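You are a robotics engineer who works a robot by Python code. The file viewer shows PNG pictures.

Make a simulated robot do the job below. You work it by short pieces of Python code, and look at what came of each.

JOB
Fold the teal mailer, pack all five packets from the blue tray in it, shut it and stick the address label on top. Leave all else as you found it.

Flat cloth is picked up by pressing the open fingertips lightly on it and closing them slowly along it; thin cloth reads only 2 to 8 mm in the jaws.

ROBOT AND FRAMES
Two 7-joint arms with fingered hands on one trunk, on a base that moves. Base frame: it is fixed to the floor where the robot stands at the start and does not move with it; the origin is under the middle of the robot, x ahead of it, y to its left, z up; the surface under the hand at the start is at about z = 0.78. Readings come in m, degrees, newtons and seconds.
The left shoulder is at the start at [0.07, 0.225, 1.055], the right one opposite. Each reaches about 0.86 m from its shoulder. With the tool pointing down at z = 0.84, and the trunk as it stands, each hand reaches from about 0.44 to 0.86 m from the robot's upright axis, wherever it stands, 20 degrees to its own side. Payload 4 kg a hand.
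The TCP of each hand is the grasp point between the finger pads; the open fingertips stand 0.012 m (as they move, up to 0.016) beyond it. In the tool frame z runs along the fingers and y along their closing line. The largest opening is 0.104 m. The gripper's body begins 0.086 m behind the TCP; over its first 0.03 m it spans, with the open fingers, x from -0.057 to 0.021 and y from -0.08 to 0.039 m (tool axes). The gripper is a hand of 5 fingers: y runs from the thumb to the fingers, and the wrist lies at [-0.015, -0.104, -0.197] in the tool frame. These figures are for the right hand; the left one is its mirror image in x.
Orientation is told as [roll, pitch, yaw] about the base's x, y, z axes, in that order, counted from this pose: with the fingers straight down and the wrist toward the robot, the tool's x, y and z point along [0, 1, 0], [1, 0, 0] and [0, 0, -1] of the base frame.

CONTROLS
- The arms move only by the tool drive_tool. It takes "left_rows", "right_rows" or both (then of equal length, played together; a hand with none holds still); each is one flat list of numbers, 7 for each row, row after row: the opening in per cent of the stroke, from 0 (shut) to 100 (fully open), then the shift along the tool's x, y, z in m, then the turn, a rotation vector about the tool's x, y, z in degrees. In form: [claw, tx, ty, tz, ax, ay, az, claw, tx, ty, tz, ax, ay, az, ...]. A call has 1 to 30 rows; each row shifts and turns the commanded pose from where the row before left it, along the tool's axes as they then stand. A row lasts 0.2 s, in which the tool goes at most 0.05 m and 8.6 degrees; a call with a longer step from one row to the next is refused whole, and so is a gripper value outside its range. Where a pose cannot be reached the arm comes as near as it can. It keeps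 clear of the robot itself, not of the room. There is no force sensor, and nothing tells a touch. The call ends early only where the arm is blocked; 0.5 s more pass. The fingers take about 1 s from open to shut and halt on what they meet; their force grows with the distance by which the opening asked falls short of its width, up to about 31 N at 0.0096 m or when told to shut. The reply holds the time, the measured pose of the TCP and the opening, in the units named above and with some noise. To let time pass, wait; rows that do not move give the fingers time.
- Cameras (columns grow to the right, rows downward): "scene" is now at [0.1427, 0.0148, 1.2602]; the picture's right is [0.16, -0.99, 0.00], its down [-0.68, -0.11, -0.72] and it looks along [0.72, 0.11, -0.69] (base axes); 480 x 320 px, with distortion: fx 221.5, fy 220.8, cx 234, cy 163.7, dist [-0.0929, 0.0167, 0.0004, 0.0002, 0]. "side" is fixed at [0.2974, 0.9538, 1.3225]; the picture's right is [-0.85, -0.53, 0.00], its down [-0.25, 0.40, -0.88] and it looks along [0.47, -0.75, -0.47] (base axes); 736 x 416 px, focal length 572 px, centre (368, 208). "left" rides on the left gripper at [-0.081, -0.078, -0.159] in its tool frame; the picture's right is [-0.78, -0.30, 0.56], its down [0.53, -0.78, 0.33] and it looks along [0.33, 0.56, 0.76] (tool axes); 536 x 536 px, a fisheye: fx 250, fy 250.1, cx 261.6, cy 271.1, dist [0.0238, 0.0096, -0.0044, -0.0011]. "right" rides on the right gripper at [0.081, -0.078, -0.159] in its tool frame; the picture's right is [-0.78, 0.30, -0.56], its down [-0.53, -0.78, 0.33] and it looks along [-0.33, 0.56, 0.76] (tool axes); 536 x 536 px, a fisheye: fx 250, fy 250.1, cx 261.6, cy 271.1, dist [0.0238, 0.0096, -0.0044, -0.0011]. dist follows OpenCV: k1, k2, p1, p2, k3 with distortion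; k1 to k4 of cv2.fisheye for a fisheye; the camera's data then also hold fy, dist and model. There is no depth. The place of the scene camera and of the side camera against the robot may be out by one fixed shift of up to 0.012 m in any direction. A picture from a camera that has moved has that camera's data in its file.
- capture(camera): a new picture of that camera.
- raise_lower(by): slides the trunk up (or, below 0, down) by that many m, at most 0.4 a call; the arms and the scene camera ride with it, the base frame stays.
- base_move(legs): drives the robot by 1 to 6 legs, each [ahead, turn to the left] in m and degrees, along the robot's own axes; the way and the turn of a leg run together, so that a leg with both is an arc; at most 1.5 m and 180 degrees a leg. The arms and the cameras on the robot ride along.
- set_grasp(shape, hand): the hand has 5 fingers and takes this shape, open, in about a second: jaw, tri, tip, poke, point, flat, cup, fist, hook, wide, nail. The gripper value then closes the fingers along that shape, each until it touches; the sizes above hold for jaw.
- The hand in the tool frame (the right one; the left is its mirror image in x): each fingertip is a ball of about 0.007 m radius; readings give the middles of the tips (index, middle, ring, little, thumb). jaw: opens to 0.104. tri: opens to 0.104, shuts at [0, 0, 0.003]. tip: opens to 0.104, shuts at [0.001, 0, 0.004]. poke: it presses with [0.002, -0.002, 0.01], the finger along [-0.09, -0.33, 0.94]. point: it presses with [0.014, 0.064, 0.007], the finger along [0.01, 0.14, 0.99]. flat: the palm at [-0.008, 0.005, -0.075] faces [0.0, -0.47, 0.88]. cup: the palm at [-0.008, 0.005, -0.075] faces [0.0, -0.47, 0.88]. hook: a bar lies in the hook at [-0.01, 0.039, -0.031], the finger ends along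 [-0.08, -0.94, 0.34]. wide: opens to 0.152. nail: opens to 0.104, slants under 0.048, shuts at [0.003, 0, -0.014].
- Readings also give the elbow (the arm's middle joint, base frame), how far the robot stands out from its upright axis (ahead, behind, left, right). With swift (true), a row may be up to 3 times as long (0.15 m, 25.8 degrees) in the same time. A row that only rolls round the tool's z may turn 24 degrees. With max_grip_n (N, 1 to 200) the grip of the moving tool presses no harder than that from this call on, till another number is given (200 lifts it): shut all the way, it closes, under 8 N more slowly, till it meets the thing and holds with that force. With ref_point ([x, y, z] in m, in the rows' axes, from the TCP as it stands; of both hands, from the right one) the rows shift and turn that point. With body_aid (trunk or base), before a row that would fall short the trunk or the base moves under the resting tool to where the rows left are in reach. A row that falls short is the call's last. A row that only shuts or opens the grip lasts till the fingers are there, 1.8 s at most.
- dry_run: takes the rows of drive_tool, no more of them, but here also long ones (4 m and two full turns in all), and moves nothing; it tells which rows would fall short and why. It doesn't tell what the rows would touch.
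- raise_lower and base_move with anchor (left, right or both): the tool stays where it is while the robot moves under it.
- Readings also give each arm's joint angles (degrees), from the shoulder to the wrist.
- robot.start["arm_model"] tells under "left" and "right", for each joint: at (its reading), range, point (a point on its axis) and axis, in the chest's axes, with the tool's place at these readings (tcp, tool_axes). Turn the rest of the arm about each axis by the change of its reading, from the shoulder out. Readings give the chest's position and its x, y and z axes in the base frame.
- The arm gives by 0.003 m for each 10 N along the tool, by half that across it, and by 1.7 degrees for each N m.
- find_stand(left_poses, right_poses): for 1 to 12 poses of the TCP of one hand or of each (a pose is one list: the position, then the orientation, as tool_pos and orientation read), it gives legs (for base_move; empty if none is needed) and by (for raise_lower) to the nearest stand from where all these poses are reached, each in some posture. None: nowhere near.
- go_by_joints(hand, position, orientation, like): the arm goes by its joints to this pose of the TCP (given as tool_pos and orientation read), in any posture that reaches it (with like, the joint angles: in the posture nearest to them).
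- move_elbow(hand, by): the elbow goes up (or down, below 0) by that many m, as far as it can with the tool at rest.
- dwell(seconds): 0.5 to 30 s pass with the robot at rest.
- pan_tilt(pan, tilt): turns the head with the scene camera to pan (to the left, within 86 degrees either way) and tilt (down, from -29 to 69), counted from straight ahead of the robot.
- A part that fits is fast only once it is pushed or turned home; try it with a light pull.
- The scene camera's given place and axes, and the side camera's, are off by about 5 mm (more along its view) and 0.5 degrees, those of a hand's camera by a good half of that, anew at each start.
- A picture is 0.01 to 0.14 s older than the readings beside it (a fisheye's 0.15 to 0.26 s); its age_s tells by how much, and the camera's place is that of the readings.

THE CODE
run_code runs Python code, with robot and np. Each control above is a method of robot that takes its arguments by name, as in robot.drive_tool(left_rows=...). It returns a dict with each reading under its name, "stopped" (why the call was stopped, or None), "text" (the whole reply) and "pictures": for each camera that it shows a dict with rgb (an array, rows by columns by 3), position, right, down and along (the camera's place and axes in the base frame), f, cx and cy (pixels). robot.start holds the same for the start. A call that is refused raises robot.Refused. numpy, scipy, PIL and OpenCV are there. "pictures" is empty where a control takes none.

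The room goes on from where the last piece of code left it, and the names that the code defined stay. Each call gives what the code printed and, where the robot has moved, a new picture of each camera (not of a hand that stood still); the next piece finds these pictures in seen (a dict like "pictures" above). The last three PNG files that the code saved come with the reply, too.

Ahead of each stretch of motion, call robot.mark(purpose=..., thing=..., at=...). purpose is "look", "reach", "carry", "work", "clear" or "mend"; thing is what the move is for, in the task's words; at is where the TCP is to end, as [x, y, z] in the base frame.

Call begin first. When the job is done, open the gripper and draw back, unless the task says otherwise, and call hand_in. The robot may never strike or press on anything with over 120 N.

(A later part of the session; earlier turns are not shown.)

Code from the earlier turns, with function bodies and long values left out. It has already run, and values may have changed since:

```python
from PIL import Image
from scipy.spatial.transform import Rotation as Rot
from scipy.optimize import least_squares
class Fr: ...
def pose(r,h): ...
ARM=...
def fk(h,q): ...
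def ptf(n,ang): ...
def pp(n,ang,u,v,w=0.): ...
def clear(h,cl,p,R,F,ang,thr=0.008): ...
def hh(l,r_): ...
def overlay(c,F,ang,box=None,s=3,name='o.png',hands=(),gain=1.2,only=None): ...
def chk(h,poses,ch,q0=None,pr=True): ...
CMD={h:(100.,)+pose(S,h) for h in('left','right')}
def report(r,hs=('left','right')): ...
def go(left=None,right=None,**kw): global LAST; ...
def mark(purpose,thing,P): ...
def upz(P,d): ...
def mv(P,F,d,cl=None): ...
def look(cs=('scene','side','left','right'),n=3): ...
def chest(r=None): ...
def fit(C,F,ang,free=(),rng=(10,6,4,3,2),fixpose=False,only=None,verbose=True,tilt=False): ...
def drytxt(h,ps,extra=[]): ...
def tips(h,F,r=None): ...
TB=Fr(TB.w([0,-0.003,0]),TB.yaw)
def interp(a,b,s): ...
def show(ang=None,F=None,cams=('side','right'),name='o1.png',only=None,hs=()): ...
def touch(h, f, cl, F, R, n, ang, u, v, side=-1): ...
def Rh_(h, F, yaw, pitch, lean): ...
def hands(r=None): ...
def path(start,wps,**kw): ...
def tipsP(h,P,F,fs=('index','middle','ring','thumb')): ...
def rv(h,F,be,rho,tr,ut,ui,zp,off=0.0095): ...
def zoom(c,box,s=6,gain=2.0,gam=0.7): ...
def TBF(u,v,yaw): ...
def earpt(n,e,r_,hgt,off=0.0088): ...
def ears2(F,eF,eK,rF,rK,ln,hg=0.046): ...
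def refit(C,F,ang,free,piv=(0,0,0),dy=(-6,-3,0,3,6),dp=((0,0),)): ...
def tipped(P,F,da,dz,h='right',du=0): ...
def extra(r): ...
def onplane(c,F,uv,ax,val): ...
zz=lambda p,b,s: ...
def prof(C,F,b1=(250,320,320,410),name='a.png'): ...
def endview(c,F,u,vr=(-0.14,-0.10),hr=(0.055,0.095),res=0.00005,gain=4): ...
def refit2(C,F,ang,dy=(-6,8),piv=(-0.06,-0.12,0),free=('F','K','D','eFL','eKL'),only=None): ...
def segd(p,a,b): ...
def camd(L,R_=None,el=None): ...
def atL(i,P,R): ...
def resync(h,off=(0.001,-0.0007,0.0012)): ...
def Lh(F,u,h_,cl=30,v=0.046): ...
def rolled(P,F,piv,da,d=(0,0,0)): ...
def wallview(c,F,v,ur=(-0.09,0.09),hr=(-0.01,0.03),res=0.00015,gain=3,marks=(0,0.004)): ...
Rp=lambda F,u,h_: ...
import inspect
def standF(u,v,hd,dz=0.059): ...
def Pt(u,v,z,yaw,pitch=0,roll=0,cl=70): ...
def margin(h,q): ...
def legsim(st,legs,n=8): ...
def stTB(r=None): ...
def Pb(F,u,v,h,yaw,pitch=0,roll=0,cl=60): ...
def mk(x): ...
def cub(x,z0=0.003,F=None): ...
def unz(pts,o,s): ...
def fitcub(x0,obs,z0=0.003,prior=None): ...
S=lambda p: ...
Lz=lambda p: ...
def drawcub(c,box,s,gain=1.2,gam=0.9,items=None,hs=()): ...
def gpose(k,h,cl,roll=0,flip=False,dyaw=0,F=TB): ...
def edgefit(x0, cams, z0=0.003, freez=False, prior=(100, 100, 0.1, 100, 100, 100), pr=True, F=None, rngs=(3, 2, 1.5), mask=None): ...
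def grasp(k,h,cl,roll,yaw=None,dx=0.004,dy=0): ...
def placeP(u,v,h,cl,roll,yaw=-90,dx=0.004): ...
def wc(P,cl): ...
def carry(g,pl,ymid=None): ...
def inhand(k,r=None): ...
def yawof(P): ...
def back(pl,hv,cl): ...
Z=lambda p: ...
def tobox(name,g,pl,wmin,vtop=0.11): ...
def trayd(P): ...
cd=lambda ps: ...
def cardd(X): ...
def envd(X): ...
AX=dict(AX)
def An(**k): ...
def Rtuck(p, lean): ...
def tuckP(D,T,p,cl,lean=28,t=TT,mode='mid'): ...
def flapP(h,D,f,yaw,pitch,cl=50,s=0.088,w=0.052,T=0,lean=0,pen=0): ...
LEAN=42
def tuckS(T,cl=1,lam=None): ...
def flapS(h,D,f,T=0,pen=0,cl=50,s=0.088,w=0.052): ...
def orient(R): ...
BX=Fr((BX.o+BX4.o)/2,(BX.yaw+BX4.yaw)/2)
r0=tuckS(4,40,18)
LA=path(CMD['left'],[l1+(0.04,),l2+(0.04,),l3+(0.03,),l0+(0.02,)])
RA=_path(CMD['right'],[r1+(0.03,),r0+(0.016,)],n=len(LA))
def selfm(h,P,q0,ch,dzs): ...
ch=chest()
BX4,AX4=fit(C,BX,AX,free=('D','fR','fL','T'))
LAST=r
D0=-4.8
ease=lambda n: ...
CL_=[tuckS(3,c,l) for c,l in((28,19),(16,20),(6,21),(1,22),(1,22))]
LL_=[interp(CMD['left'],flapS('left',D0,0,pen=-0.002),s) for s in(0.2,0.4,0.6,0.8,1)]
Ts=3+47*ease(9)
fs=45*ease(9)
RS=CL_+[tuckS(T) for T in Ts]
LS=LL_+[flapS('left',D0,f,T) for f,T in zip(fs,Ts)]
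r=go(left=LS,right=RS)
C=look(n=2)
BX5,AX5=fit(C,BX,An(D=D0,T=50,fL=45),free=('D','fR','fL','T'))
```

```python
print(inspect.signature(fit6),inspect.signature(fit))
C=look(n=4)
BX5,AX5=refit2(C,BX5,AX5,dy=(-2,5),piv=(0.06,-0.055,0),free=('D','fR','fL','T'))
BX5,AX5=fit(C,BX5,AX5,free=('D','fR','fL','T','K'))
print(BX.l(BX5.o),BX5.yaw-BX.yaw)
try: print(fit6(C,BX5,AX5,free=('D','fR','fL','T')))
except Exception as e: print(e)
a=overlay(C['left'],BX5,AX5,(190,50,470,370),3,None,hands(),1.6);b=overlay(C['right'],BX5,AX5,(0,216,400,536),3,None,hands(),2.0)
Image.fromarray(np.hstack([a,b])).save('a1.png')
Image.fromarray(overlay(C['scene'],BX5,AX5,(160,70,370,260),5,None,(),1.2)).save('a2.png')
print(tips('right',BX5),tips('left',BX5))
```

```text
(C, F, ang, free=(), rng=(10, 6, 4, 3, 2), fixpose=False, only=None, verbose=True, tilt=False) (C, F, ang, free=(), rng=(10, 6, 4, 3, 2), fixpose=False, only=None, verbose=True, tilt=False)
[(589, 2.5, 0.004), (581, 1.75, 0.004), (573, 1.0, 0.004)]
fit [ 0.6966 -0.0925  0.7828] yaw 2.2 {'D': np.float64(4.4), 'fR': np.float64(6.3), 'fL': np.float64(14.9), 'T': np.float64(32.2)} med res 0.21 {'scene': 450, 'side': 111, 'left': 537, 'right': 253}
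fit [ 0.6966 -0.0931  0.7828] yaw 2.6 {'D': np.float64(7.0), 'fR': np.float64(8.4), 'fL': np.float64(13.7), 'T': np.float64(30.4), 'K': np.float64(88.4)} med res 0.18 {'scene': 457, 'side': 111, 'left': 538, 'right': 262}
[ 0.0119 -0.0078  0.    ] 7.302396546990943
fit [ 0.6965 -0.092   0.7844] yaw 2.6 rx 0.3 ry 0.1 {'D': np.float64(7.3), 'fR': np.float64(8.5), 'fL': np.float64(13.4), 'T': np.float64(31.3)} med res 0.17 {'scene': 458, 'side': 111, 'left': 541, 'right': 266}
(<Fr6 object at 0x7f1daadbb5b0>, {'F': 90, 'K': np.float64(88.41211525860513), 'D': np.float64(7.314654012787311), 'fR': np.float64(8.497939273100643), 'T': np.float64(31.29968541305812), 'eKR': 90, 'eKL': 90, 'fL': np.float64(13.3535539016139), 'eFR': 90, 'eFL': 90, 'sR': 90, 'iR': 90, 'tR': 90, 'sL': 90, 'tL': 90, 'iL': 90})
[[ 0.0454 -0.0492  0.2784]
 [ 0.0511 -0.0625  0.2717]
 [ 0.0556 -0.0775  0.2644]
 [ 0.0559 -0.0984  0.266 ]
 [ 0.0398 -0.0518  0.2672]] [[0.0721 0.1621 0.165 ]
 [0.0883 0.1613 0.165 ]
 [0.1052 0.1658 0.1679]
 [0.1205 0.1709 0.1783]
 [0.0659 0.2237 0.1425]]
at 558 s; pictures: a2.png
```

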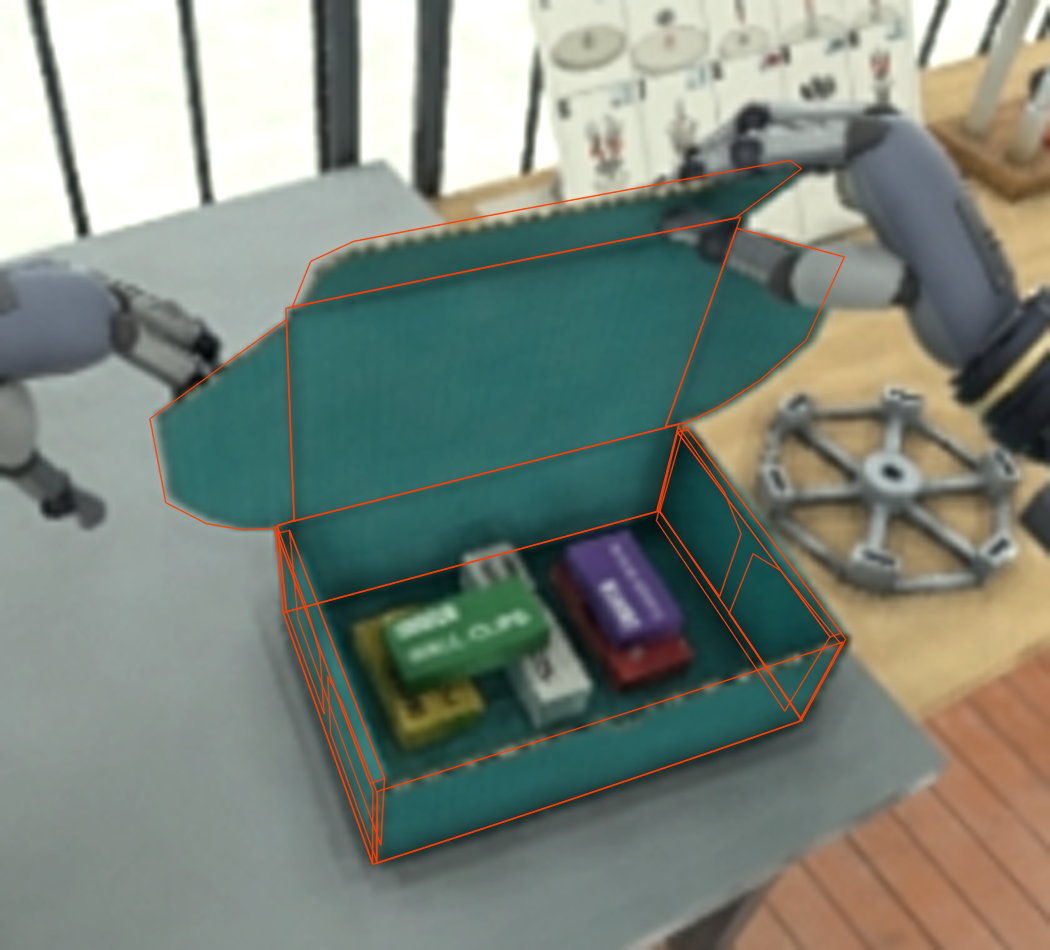

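```python
BX=Fr(np.r_[BX5.o[:2],0.7828],BX5.yaw);AX.update(fR=8.4)
p,R=pose(LAST,'right');ft=np.array(LAST['right_fingertips']);mid=(ft[0]*0.6+ft[1]*0.4+ft[4])/2
pin0=BX.l(p+R@mid);a0=An(D=5.6,T=31);Rp_,t_=ptf('T',a0);flat=(pin0-t_)@Rp_;print(pin0,flat,mid)
off=CMD['right'][1]-p;print(off)
def tuckN(D,T,p_,cl=1,s=1):
    R=Rtuck(p_,LEAN)
    R=interp((0,0,R@np.eye(3)),(0,0,Rot.from_euler('z',-7.3,degrees=True).as_matrix()@R),1-s)[2]
    return (cl,BX.w(pp('T',An(D=D,T=T),flat[0],flat[1],flat[2]))-R@mid+off*(1-0.6*s),R)
E=ease(14)
DT=[(5.6-8.6*min(1,e*1.3),31+81*e) for e in E]
RS=[tuckN(D,T,np.interp(T+D,[36,58,80,109],[65.2,66,80,94]),1,min(1,e*1.5)) for (D,T),e in zip(DT,E)]
print(np.round(np.linalg.norm(tuckN(5.6,31,65.2,1,0)[1]-CMD['right'][1]),4),drytxt('right',RS))
# left: follow the flap at its present angle, a little off it
def flapS(h,D,f,T=0,pen=0,cl=50,s=0.088,w=None):
    w=np.interp(f,[10,96],[0.060,0.050]) if w is None else w
    return flapP(h,D,f,np.interp(f,[0,96],[70,84]),np.interp(f,[0,60,96],[16,30,36]),cl,s,w,T,np.interp(f,[0,60,96],[20,6,0]),pen)
l0=flapS('left',-3,8,100,pen=-0.002)
LS=[interp(CMD['left'],l0,min(1,e*1.6)) for e in E]
for i in(0,3,6,9,13): print(clear('left',*LS[i],BX,An(D=DT[i][0],T=DT[i][1],fL=10),0.01),clear('right',*RS[i],BX,An(D=DT[i][0],T=DT[i][1]),0.02))
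for f in(10,30,50,70,96):
    P=flapS('left',-3,f,112);print(f,clear('left',*P,BX,An(D=-3,T=112,fL=f),0.012),np.round(BX.l(P[1]),3),hh(P,RS[-1]))
chk('right',RS[::3]+RS[-1:],chest(),LAST['right_joint angles']);chk('left',[l0,P],chest(),LAST['left_joint angles'])
```

```text
[ 0.0437 -0.0532  0.2715] [ 0.3643 -0.0532 -0.0034] [ 0.0011 -0.0004  0.0031]
[ 0.0011  0.0004 -0.0033]
0.0001 every row is in reach
['fL:indexT -4'] ['T:thumbT -2']
['fL:indexT -0'] ['T:thumbT -1']
['fL:indexT 4'] ['D:ringT 20', 'T:thumbT -1']
['fL:indexT 4'] ['D:littleT 17', 'T:thumbT -1']
['fL:indexT 4'] ['D:littleT 15', 'T:ringT -4']
10 ['fL:indexT -0'] [0.082 0.209 0.155] indexP-indexT 221
30 ['fL:indexT -0'] [0.065 0.202 0.154] indexM-indexT 212
50 ['fL:indexT -0'] [0.051 0.189 0.153] indexM-indexT 200
70 ['fL:indexT -0'] [0.042 0.172 0.152] indexM-indexT 186
96 ['D:ringT 10', 'fL:middleT -0'] [0.041 0.148 0.15 ] indexM-indexT 165
   [  4.  27.  16. 123.  93. -35. -27.] err 0 mm 0 deg elbow [ 0.32 -0.26  0.83]
   [  4.  26.  17. 121.  98. -38. -32.] err 0 mm 0 deg elbow [ 0.32 -0.25  0.82]
   [  6.  17.  21. 114. 110. -48. -53.] err 0 mm 0 deg elbow [ 0.33 -0.21  0.81]
   [  9.  10.  24. 106. 119. -58. -70.] err 0 mm 0 deg elbow [ 0.36 -0.17  0.8 ]
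   [ 11.   6.  26. 100. 124. -66. -82.] err 0 mm 0 deg elbow [ 0.37 -0.15  0.8 ]
   [ 12.   5.  26.  98. 125. -67. -84.] err 0 mm 0 deg elbow [ 0.37 -0.14  0.8 ]
   [ 72.  40. -70.  93. 112. -51. -22.] err 0 mm 0 deg elbow [0.59 0.53 1.04]
   [ 61.  40. -68. 107. 102. -30. -33.] err 0 mm 0 deg elbow [0.57 0.53 0.99]
at 558 s; pictures: scene, side
```

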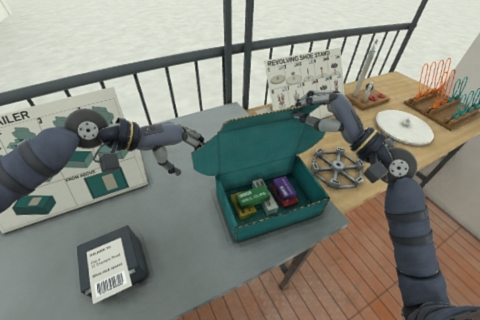

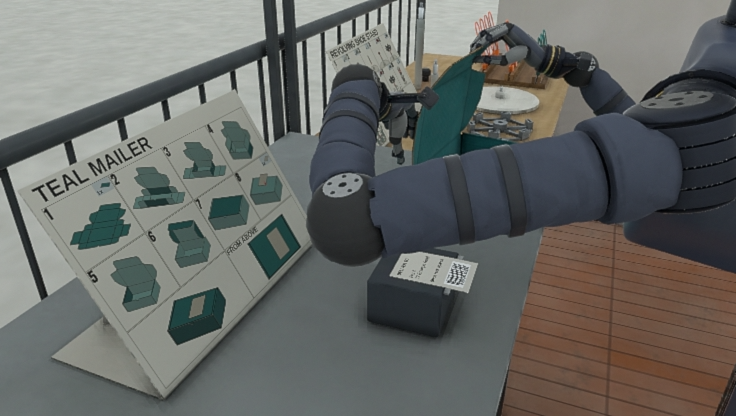

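```python
RS=[tuckN(D,T,np.interp(T+D,[36,58,80,109],[65.2,66,81,97]),1,min(1,e*1.5)) for (D,T),e in zip(DT,E)]
print(clear('right',*RS[-1],BX,An(D=-3,T=112),0.03))
mark('work','teal mailer: crease the tuck',RS[-1])
r=go(left=LS,right=RS)
C=look(n=2)
BX5,AX5=fit(C,BX,An(D=-3,T=110,fL=8),free=('D','fR','fL','T'))
print(BX.l(BX5.o),BX5.yaw-BX.yaw)
a=overlay(C['left'],BX5,AX5,(190,50,470,370),2.5,None,hands(),1.6);b=overlay(C['scene'],BX5,AX5,(160,60,370,260),4,None,(),1.2)
Image.fromarray(np.hstack([a,b])).save('o1.png')
```

```text
['F:cam 30', 'sR:wrist 28', 'tR:wrist 28', 'D:littleT 16', 'T:ringT -3', 'fR:littleT 23']
t 561.8 rows 14
left pos [0.7742 0.1184 0.9391] err mm [ 0.9 -1.4  1.1] rot 0.3 w 0.053 q [ 72.  40. -70.  92. 112. -52. -22.] elb [0.5926, 0.5252, 1.0394]
right pos [ 0.7458 -0.1467  1.0112] err mm [-2.4  0.   5.7] rot 1.3 w 0.0001 q [ 11.  10.  21.  97. 134. -65. -92.] elb [0.3634, -0.1676, 0.7995]
fit [ 0.6948 -0.0953  0.7828] yaw 3.6 {'D': np.float64(-4.5), 'fR': np.float64(4.5), 'fL': np.float64(2.7), 'T': np.float64(107.0)} med res 0.19 {'scene': 413, 'side': 111, 'left': 501, 'right': 93}
[-0.0019 -0.0021  0.    ] 1.0174330056764536
at 562 s; pictures: scene, right, left, side, o1.png
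```

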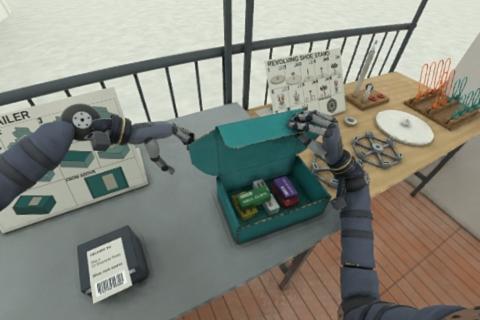

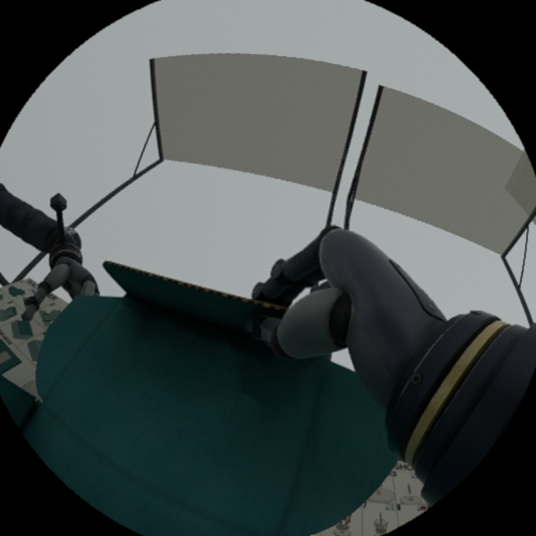

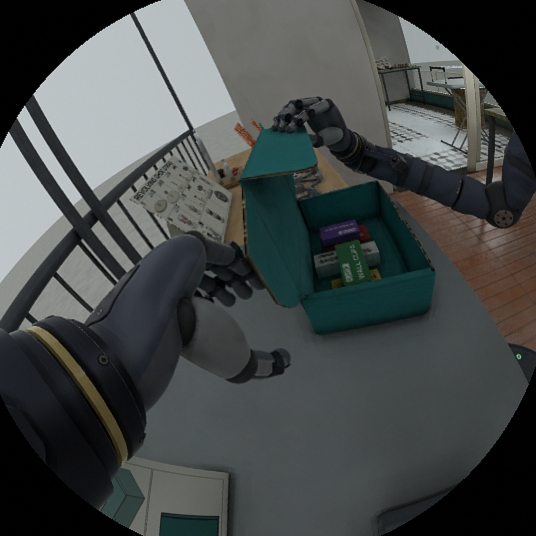

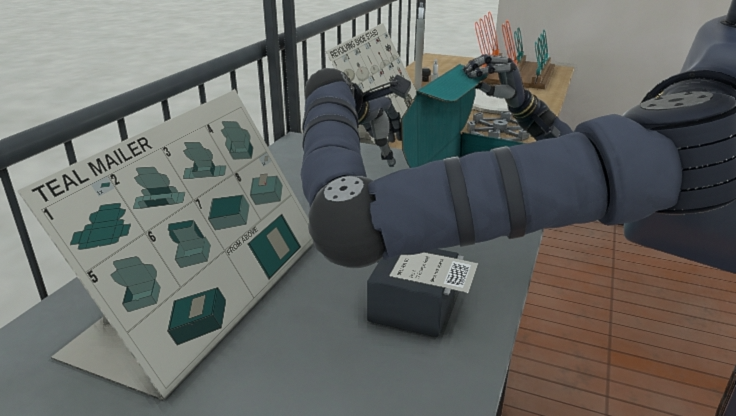

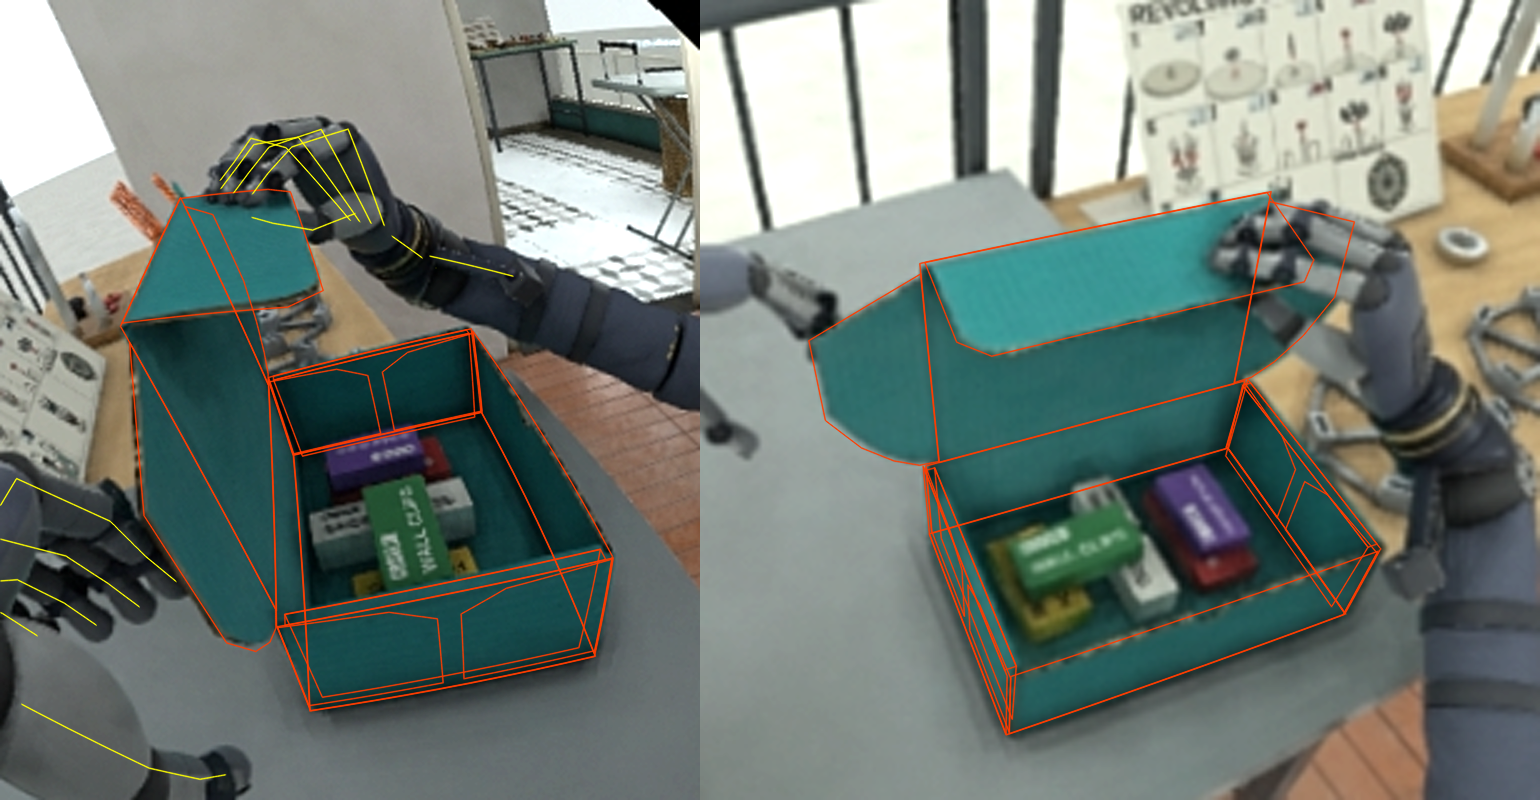

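```python
BX=Fr(np.r_[BX5.o[:2],0.7828],BX5.yaw);D0=-4.5
fs=6+91*ease(15)
LS=[flapS('left',D0,f,107) for f in fs]
LS=[interp(CMD['left'],LS[0],0.5)]+LS
print(drytxt('left',LS))
mark('work','teal mailer: fold the left flap of the lid',LS[-1])
r=go(left=LS)
C=look(n=2)
BX5,AX5=fit(C,BX,An(D=D0,T=107,fL=94),free=('D','fR','fL','T'))
print(BX.l(BX5.o),BX5.yaw-BX.yaw)
a=overlay(C['left'],BX5,AX5,(150,50,430,370),2.5,None,hands(),1.6);b=overlay(C['scene'],BX5,AX5,(160,60,370,260),4,None,(),1.2)
Image.fromarray(np.hstack([a,b])).save('o1.png')
```

```text
every row is in reach
t 565.6 rows 16
left pos [0.7306 0.0574 0.9385] err mm [2.5 2.2 4.4] rot 1.0 w 0.0527 q [ 61.  41. -69. 108.  99. -28. -30.] elb [0.5708, 0.5298, 0.997]
right pos [ 0.7466 -0.1525  1.0101] err mm [-1.6 -5.8  4.6] rot 0.8 w 0.0001 q [ 11.  10.  22.  96. 134. -65. -92.] elb [0.3653, -0.1683, 0.8029]
fit [ 0.6902 -0.1037  0.7828] yaw 6.1 {'D': np.float64(-3.5), 'fR': np.float64(2.4), 'fL': np.float64(78.2), 'T': np.float64(105.9)} med res 0.23 {'scene': 357, 'side': 133, 'left': 323, 'right': 124}
[-0.0051 -0.0081  0.    ] 2.4609187786635904
at 566 s; pictures: scene, right, left, side, o1.png
```

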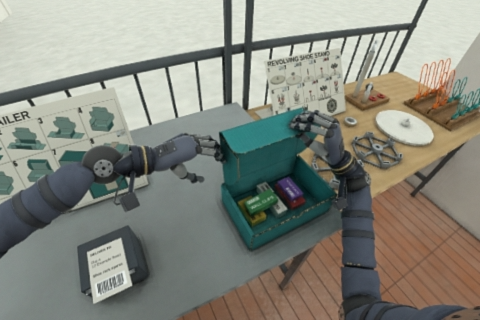

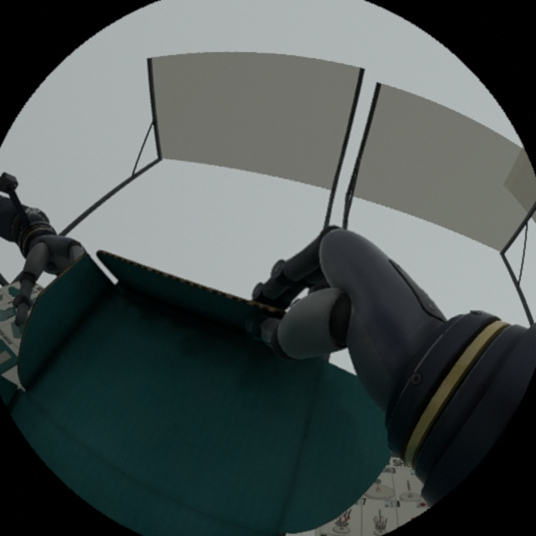

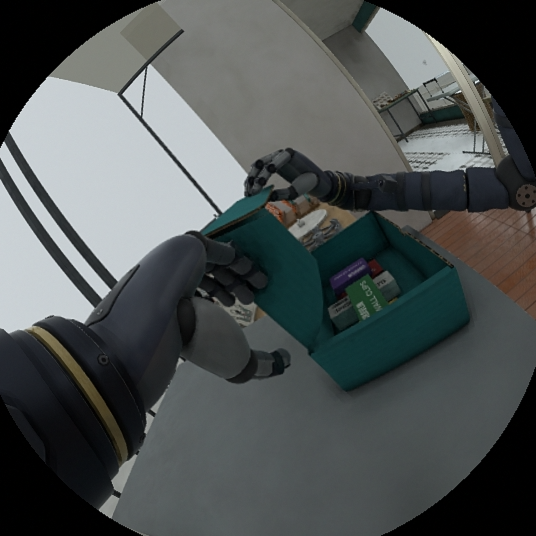

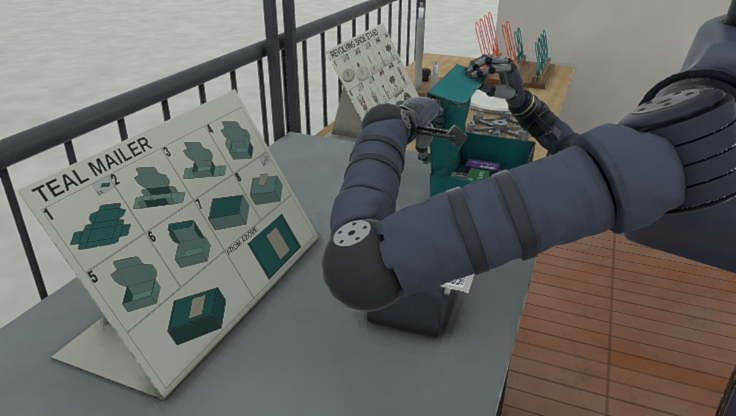

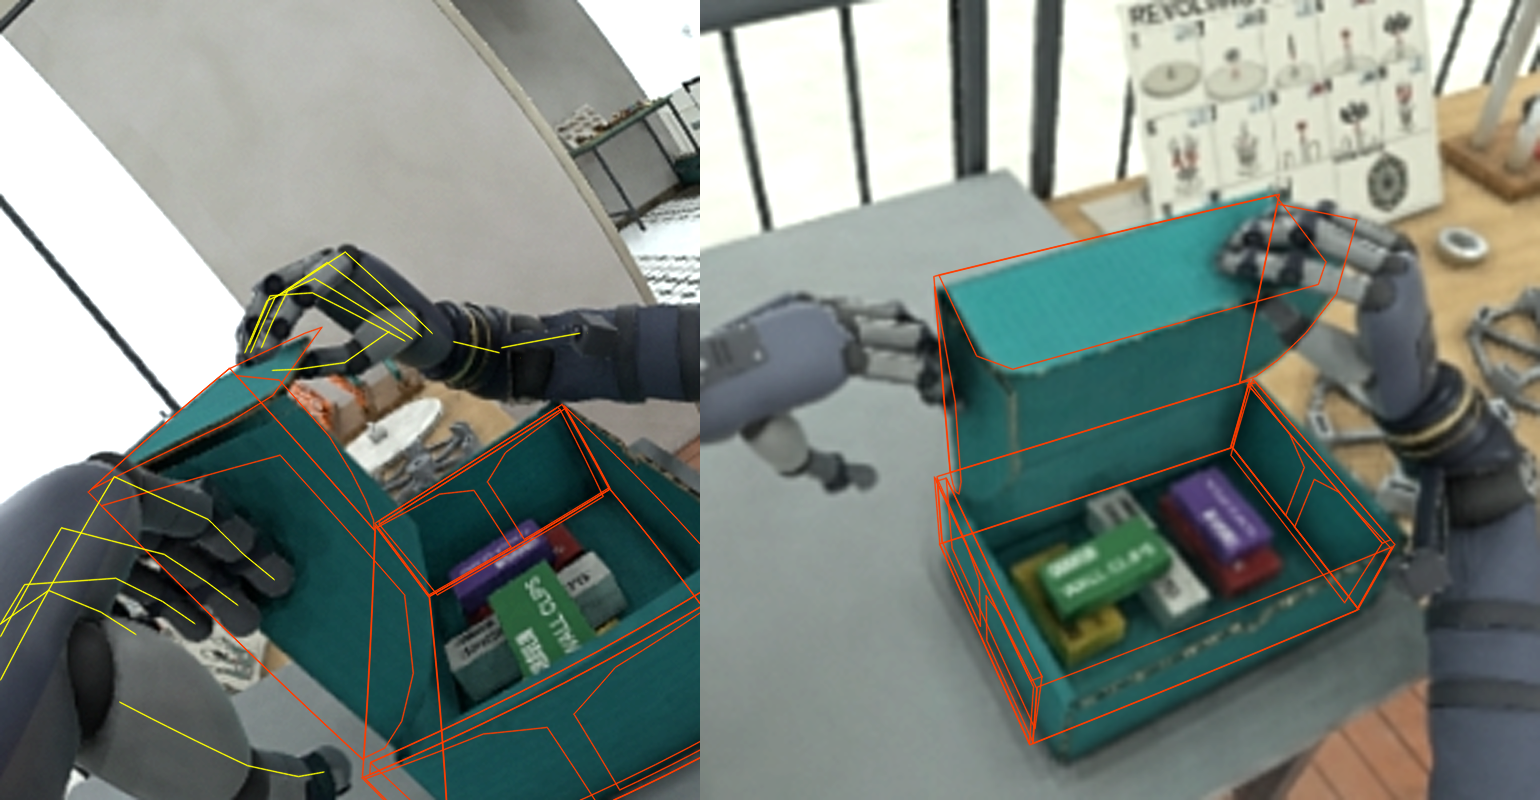

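```python
C=look(n=4)
BX5,AX5=refit2(C,BX5,An(D=-4,T=107,fL=78),dy=(0,12),piv=(0.06,-0.055,0),free=('D','fR','fL','T'))
BX5,AX5=fit(C,BX5,AX5,free=('D','fR','fL','T'))
print(BX.l(BX5.o),BX5.yaw-BX.yaw,TB.l(BX5.o),TB.l(BX5.w([[-0.085,0.129,0],[-0.085,-0.129,0],[0.085,-0.129,0]])))
F6,A6=fit6(C,BX5,AX5,free=('D','fR','fL','T'))
a=overlay(C['left'],F6,A6,(190,130,490,410),2.8,None,hands(),1.6);b=overlay(C['scene'],F6,A6,(160,60,370,256),4,None,(),1.2)
Image.fromarray(np.hstack([a,b])).save('o1.png')
print(tips('left',BX5),tips('right',BX5))
```

```text
[(564, 5.25, 0.0), (559, 4.5, 0.0), (547, 3.75, -0.004)]
fit [ 0.6827 -0.1087  0.7828] yaw 10.9 {'D': np.float64(-6.0), 'fR': np.float64(8.5), 'fL': np.float64(79.7), 'T': np.float64(107.2)} med res 0.16 {'scene': 402, 'side': 134, 'left': 391, 'right': 127}
fit [ 0.682  -0.1085  0.7828] yaw 10.7 {'D': np.float64(-6.4), 'fR': np.float64(8.3), 'fL': np.float64(81.1), 'T': np.float64(107.2)} med res 0.18 {'scene': 404, 'side': 135, 'left': 385, 'right': 127}
[-0.0136 -0.0124  0.    ] 7.119004459846185 [0.1373 0.163  0.0028] [[0.0521 0.2918 0.0028]
 [0.0525 0.0338 0.0028]
 [0.2225 0.0341 0.0028]]
fit [ 0.681  -0.1073  0.7849] yaw 10.6 rx 0.3 ry 0.4 {'D': np.float64(-6.3), 'fR': np.float64(8.3), 'fL': np.float64(81.1), 'T': np.float64(108.6)} med res 0.10 {'scene': 401, 'side': 135, 'left': 394, 'right': 138}
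[[0.0726 0.1229 0.1737]
 [0.0903 0.129  0.1692]
 [0.1066 0.1268 0.1766]
 [0.1216 0.1325 0.187 ]
 [0.0787 0.1803 0.133 ]] [[ 0.0536 -0.0485  0.2312]
 [ 0.0626 -0.0619  0.2336]
 [ 0.0685 -0.0781  0.2348]
 [ 0.0677 -0.0967  0.2337]
 [ 0.059  -0.055   0.2206]]
at 566 s; pictures: o1.png
```

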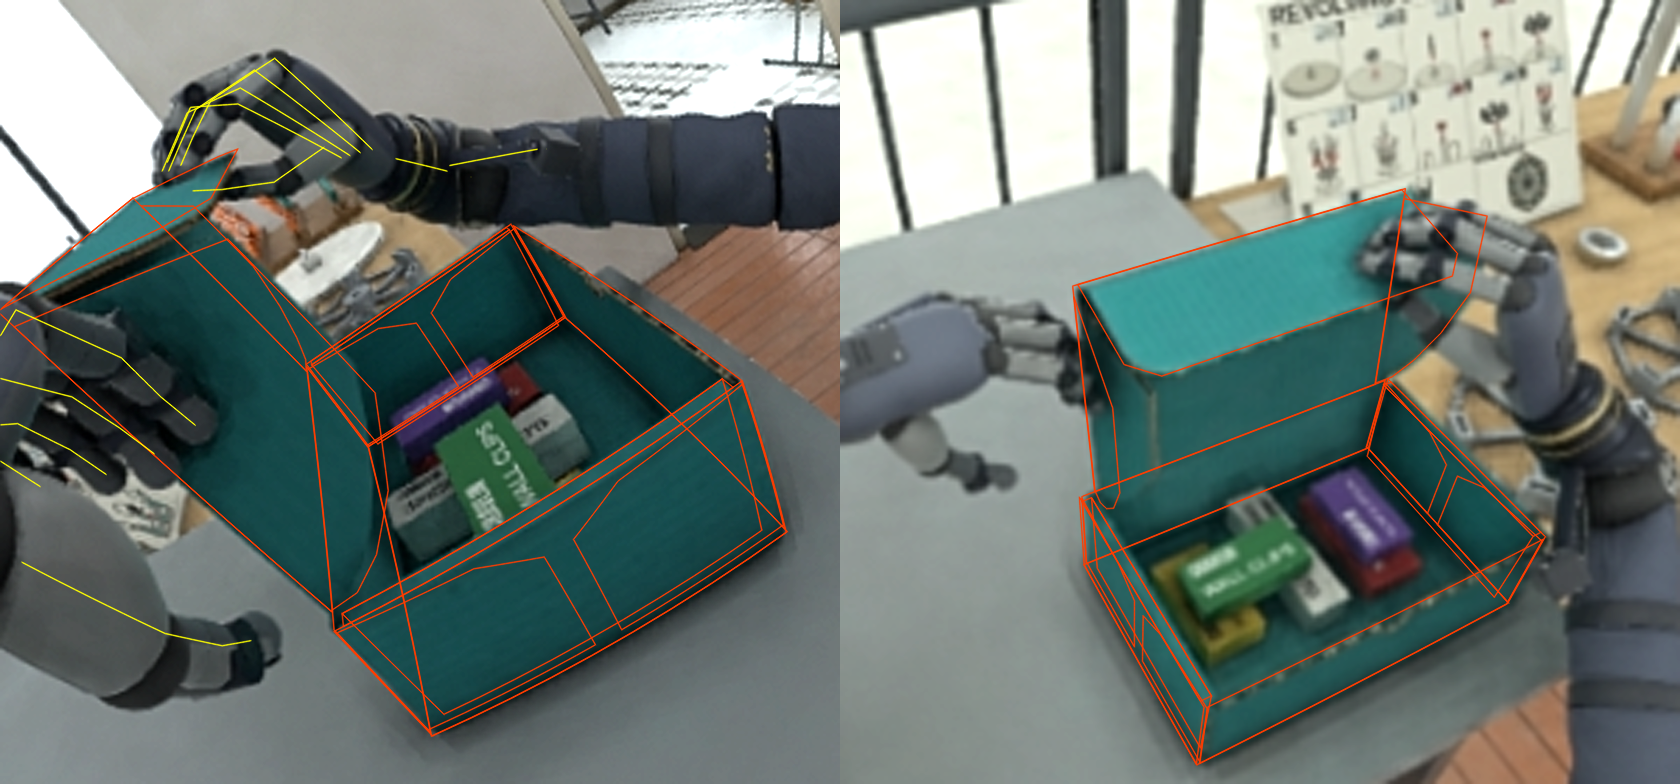

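```python
BX=Fr(np.r_[BX5.o[:2],0.7828],BX5.yaw);D0=-6.3
Fq,Aq=fit(C,BX,An(D=D0,T=107.5,fL=100),free=('fL',),fixpose=True,only=('fL',),rng=(4,3,2))
a=An(D=D0,T=107.5,fL=Aq['fL'])
ridge=pp('D',a,0.321,0.035,-0.0026);print(ridge)
def pressP(dz,v=0.035,du=0,pitch=-12,cl=18):
    P=touch('left','middle',cl,BX,Rh_('left',BX,86,pitch,7),'T',a,0.321+0.008-du,v);return upz(P,dz)
P0=pressP(0);print(tipsP('left',P0,BX),clear('left',*P0,BX,a,0.012),hh(P0,hands()[1][1:]))
cur=CMD['left']
w1=(50,cur[1]+BX.R@[0.0,0.024,0.004],cur[2]);w2=(35,BX.w([0.07,0.16,0.235]),Rh_('left',BX,80,18,3));w3=(20,P0[1]+BX.R@[0,0.035,0.035],Rh_('left',BX,85,-6,7))
LS=path(cur,[w1+(0.012,),w2+(0.035,),w3+(0.03,),upz(P0,0.012)+(0.02,),P0+(0.008,),upz(P0,-0.006)+(0.004,)])
print(len(LS),drytxt('left',LS))
for i,P in enumerate(LS): print(i,clear('left',*P,BX,An(D=D0,T=107.5,fL=60 if i>1 else 85),0.01),hh(P,hands()[1][1:]))
chk('left',LS[::3]+LS[-1:],chest(),LAST['left_joint angles'])
```

```text
fit [ 0.682  -0.1085  0.7828] yaw 10.7 {'fL': np.float64(100.3)} med res 0.24 {'scene': 23, 'side': 15, 'left': 21, 'right': 26}
[0.1023 0.035  0.2351]
[[0.0748 0.0334 0.2442]
 [0.0916 0.035  0.242 ]
 [0.109  0.0348 0.2437]
 [0.0786 0.0665 0.2515]] ['D:ringT 3', 'T:middleT -0'] indexP-indexT 57
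15 every row is in reach
0 [] indexM-indexT 183
1 [] indexM-indexT 191
2 ['fL:indexT 5'] indexM-indexT 188
3 ['fL:indexT 0'] indexM-indexT 179
4 ['fL:indexT 5'] indexM-indexT 171
5 [] indexM-indexT 162
6 [] indexM-indexT 146
7 [] indexM-indexT 128
8 [] indexM-indexT 112
9 [] indexM-indexT 93
10 [] indexP-indexT 71
11 ['D:middleT 10', 'T:middleT 9'] indexP-indexT 62
12 ['D:middleT 4', 'T:middleT 2'] indexP-indexT 58
13 ['D:ringT 1', 'T:middleT -3'] indexP-indexT 56
14 ['D:ringT -0', 'T:middleT -6'] indexP-indexT 54
   [ 60.  43. -68. 110. 101. -29. -32.] err 0 mm 0 deg elbow [0.56 0.54 1.  ]
   [ 70.  42. -68. 114.  85. -38.  -4.] err 0 mm 0 deg elbow [0.58 0.54 1.03]
   [ 91.  25. -72.  99.  92. -64.   9.] err 0 mm 0 deg elbow [0.64 0.45 1.13]
   [ 99.   3. -74.  67. 100. -81.  -1.] err 0 mm 0 deg elbow [0.65 0.32 1.17]
   [ 98.  -2. -76.  61.  99. -81.  -3.] err 0 mm 0 deg elbow [0.64 0.29 1.16]
   [ 97.  -2. -77.  62.  98. -81.  -3.] err 0 mm 0 deg elbow [0.65 0.3  1.16]
at 566 s; pictures: scene, side
```

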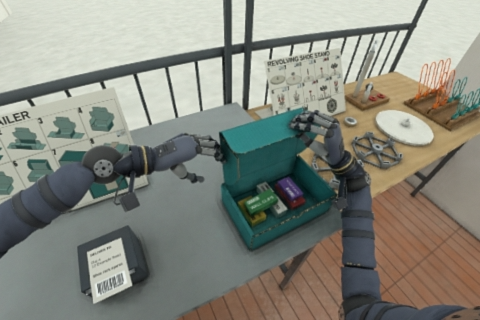

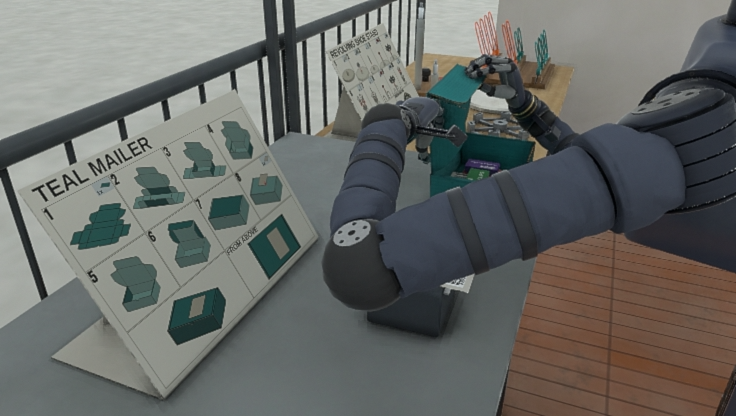

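```python
w1=(50,cur[1]+BX.R@[0.004,0.030,0.003],cur[2]);w2=(35,BX.w([0.075,0.178,0.235]),Rh_('left',BX,80,18,3))
LS=path(cur,[w1+(0.012,),w2+(0.035,),w3+(0.03,),upz(P0,0.012)+(0.02,)])
mark('reach','teal mailer: hold the lid by its ridge',P0)
r=go(left=LS)
C=look(n=3)
BX5,AX5=fit(C,BX,An(D=D0,T=107,fL=60),free=('D','fR','fL','T'))
print(BX.l(BX5.o),BX5.yaw-BX.yaw)
a_=overlay(C['left'],BX5,AX5,(150,150,500,500),2.24,None,hands(),1.6);b=overlay(C['scene'],BX5,AX5,(160,60,370,256),4,None,(),1.2)
Image.fromarray(np.hstack([a_,b])).save('o1.png');print(tips('left',BX5),pp('D',AX5,0.321,0.035,-0.0026))
```

```text
t 569.6 rows 13
left pos [ 0.7524 -0.0465  1.0468] err mm [ 0.8 -1.2  1.4] rot 0.4 w 0.0189 q [101.  -2. -80.  59. 104. -80.  -5.] elb [0.6399, 0.2945, 1.183]
right pos [ 0.7475 -0.1509  1.0099] err mm [-0.7 -4.2  4.4] rot 1.1 w 0.0001 q [ 11.  10.  21.  96. 134. -65. -92.] elb [0.3655, -0.1683, 0.8005]
fit [ 0.6836 -0.1066  0.7828] yaw 10.5 {'D': np.float64(-6.7), 'fR': np.float64(9.0), 'fL': np.float64(49.1), 'T': np.float64(106.1)} med res 0.18 {'scene': 401, 'side': 438, 'left': 279, 'right': 121}
[0.0019 0.0016 0.    ] -0.28866917357169086
[[0.0729 0.0315 0.2577]
 [0.0899 0.0327 0.2549]
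 [0.1083 0.0333 0.2567]
 [0.1243 0.0298 0.2666]
 [0.0775 0.0638 0.265 ]] [0.1035 0.035  0.2349]
at 570 s; pictures: scene, left, side, o1.png
```

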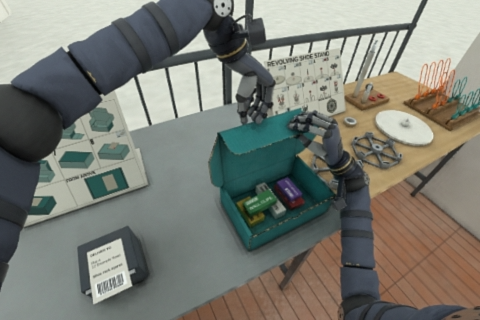

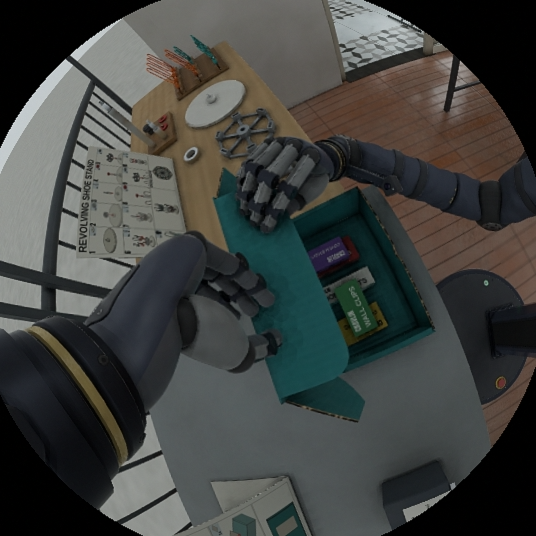

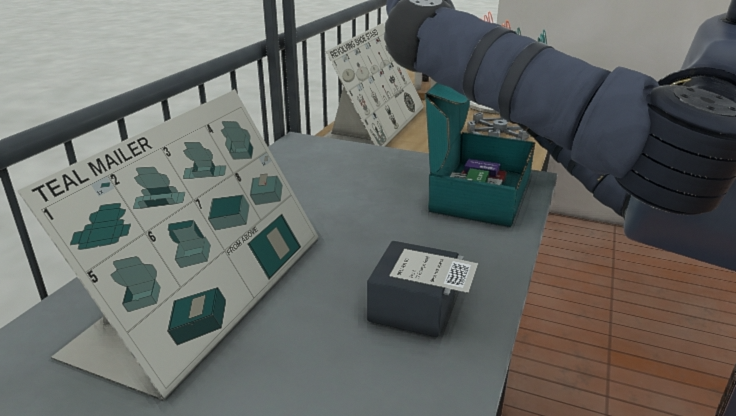

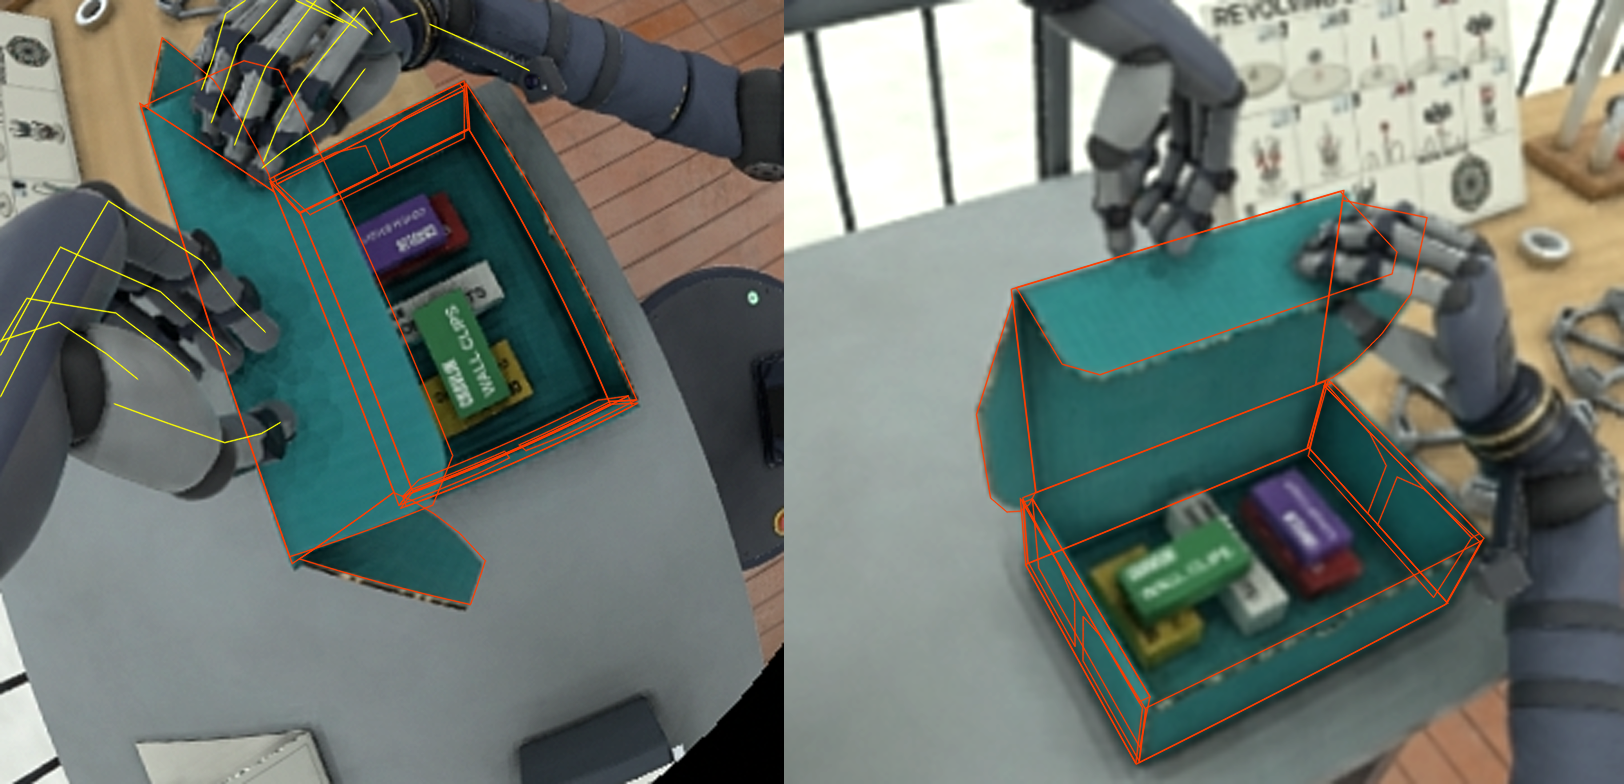

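```python
BX=Fr(np.r_[BX5.o[:2],0.7828],BX5.yaw);D0=-6.6;AX.update(fR=9,fL=49)
a=An(D=D0,T=106)
P0=pressP(0);P0=mv(P0,BX,[0.0003,0.001,0])
LP=[upz(P0,0.006),upz(P0,0.001),mv(P0,BX,[0,0.0008,-0.003]),mv(P0,BX,[0,0.0015,-0.006]),mv(P0,BX,[0,0.002,-0.008])]
def flapR(D,f,T=0,pen=0,cl=50,s=0.088,w=None):
    w=np.interp(f,[10,96],[0.060,0.052]) if w is None else w
    return flapP('right',D,f,np.interp(f,[0,96],[58,76]),np.interp(f,[0,60,96],[14,28,36]),cl,s,w,T,np.interp(f,[0,60,96],[22,8,0]),pen)
cur=CMD['right'];pm,Rm=pose(LAST,'right')
o1=(30,pm+[0,0,0.003],cur[2]);o2=(36,pm-Rm[:,2]*0.065+[0,0,0.004],cur[2])
f0=flapR(D0,9,100,pen=-0.009)
o3=(45,BX.w([0.01,-0.215,0.205]),interp(cur,f0,0.55)[2]);o4=mv(f0,BX,[-0.012,-0.05,0.006]);o5=mv(f0,BX,[0.006,-0.022,0.0])
RS=path(cur,[o1+(0.004,),o2+(0.025,),o3+(0.04,),o4+(0.035,),o5+(0.018,),f0+(0.012,)])
SW=[flapR(D0,f,100) for f in 9+93*ease(14)]
print(len(RS),drytxt('right',RS+SW))
for i,P in enumerate(RS+SW[::3]+SW[-1:]): print(i,clear('right',*P,BX,An(D=D0,T=102),0.012) if i<len(RS) else '',hh(LP[-1],P),np.round(BX.l(P[1]),3))
chk('right',RS[::3]+SW[::4]+SW[-1:],chest(),LAST['right_joint angles'])
for f in(9,30,50,70,100): print(f,clear('right',*flapR(D0,f,100),BX,An(D=D0,T=100,fR=f),0.012))
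```

```text
25 right hand would fall short: row 14, 15, 16, 17, 18, 19, 20 (row 14: joint 6 at its end (1 is at the shoulder); short by 0.009 m and 4.0 degrees; another posture of the arm reaches the last pose; with body_aid the robot looks for a place from which the rows ar
0 ['F:wrist 12', 'sR:wrist 9', 'tR:wrist 10', 'T:indexT 3'] indexP-indexT 51 [ 0.056 -0.052  0.227]
1 ['T:indexT 11'] indexP-indexT 50 [ 0.055 -0.054  0.23 ]
2 [] indexP-indexT 54 [ 0.052 -0.057  0.23 ]
3 [] indexP-indexT 71 [ 0.033 -0.066  0.229]
4 [] indexP-indexT 96 [ 0.01  -0.08   0.226]
5 [] indexP-indexT 114 [ 0.001 -0.095  0.224]
6 [] indexP-indexT 127 [-0.001 -0.11   0.222]
7 [] indexP-indexT 140 [-0.002 -0.128  0.22 ]
8 [] indexP-indexT 153 [-0.002 -0.145  0.218]
9 [] indexP-indexT 166 [-0.001 -0.163  0.216]
10 [] indexP-indexT 178 [ 0.    -0.18   0.214]
11 [] indexP-indexT 189 [ 0.003 -0.195  0.211]
12 [] indexP-indexT 198 [ 0.007 -0.207  0.208]
13 [] indexP-indexT 204 [ 0.011 -0.217  0.204]
14 [] indexP-indexT 209 [ 0.018 -0.225  0.199]
15 [] indexP-indexT 215 [ 0.029 -0.234  0.192]
16 [] indexP-indexM 222 [ 0.041 -0.242  0.184]
17 [] indexP-indexP 228 [ 0.054 -0.249  0.175]
18 [] indexP-indexP 232 [ 0.066 -0.255  0.168]
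19 [] indexP-indexP 236 [ 0.076 -0.258  0.162]
20 [] indexP-indexP 235 [ 0.084 -0.256  0.159]
21 [] middleP-indexP 221 [ 0.094 -0.241  0.156]
22 [] ringP-indexP 209 [ 0.098 -0.228  0.155]
23 [] ringP-indexP 200 [ 0.097 -0.218  0.155]
24 ['fR:indexT 9'] middleP-indexP 191 [ 0.091 -0.209  0.155]
25  indexP-indexP 188 [ 0.079 -0.207  0.156]
26  indexP-indexP 182 [ 0.063 -0.201  0.156]
27  indexP-indexP 171 [ 0.048 -0.185  0.156]
28  indexP-indexP 156 [ 0.04  -0.164  0.154]
29  indexP-indexP 144 [ 0.04  -0.147  0.153]
30  indexP-indexP 141 [ 0.04  -0.143  0.153]
   [ 11.  10.  21.  97. 133. -65. -91.] err 0 mm 0 deg elbow [ 0.36 -0.17  0.8 ]
   [  8.  11.  24.  99. 135. -66. -90.] err 0 mm 0 deg elbow [ 0.35 -0.18  0.8 ]
   [  6.  17.  29.  96. 139. -71. -87.] err 0 mm 0 deg elbow [ 0.33 -0.21  0.81]
   [ 11.  34.  25.  85. 137. -78. -77.] err 0 mm 0 deg elbow [ 0.35 -0.3   0.86]
   [ 28.  48.  11.  67. 129. -93. -70.] err 0 mm 0 deg elbow [ 0.39 -0.36  0.93]
   [  55.   48.   -8.   44.  112. -109.  -71.] err 0 mm 0 deg elbow [ 0.47 -0.36  1.01]
   [  85.   38.  -46.    7.  102. -113.  -89.] err 11 mm 5 deg elbow [ 0.54 -0.31  1.11]
   [  85.   34.  -48.    7.  101. -109.  -88.] err 15 mm 8 deg elbow [ 0.56 -0.3   1.11]
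   [  84.   32.  -48.    7.  103. -111.  -86.] err 6 mm 3 deg elbow [ 0.56 -0.29  1.1 ]
   [  85.   33.  -60.    7.  115. -113.  -87.] err 2 mm 1 deg elbow [ 0.56 -0.29  1.1 ]
   [  74.   46.  -54.   34.  124. -108.  -82.] err 0 mm 0 deg elbow [ 0.51 -0.34  1.06]
   [  64.   53.  -48.   50.  133. -101.  -84.] err 0 mm 0 deg elbow [ 0.47 -0.37  1.03]
   [ 58.  54. -45.  57. 138. -97. -88.] err 0 mm 0 deg elbow [ 0.45 -0.37  1.02]
   [ 57.  54. -45.  58. 139. -97. -87.] err 0 mm 0 deg elbow [ 0.45 -0.37  1.02]
9 ['fR:indexT -0']
30 ['fR:indexT 0']
50 ['fR:indexT 0']
70 ['fR:indexT 0']
100 ['fR:indexT -0']
at 570 s; pictures: scene, side
```

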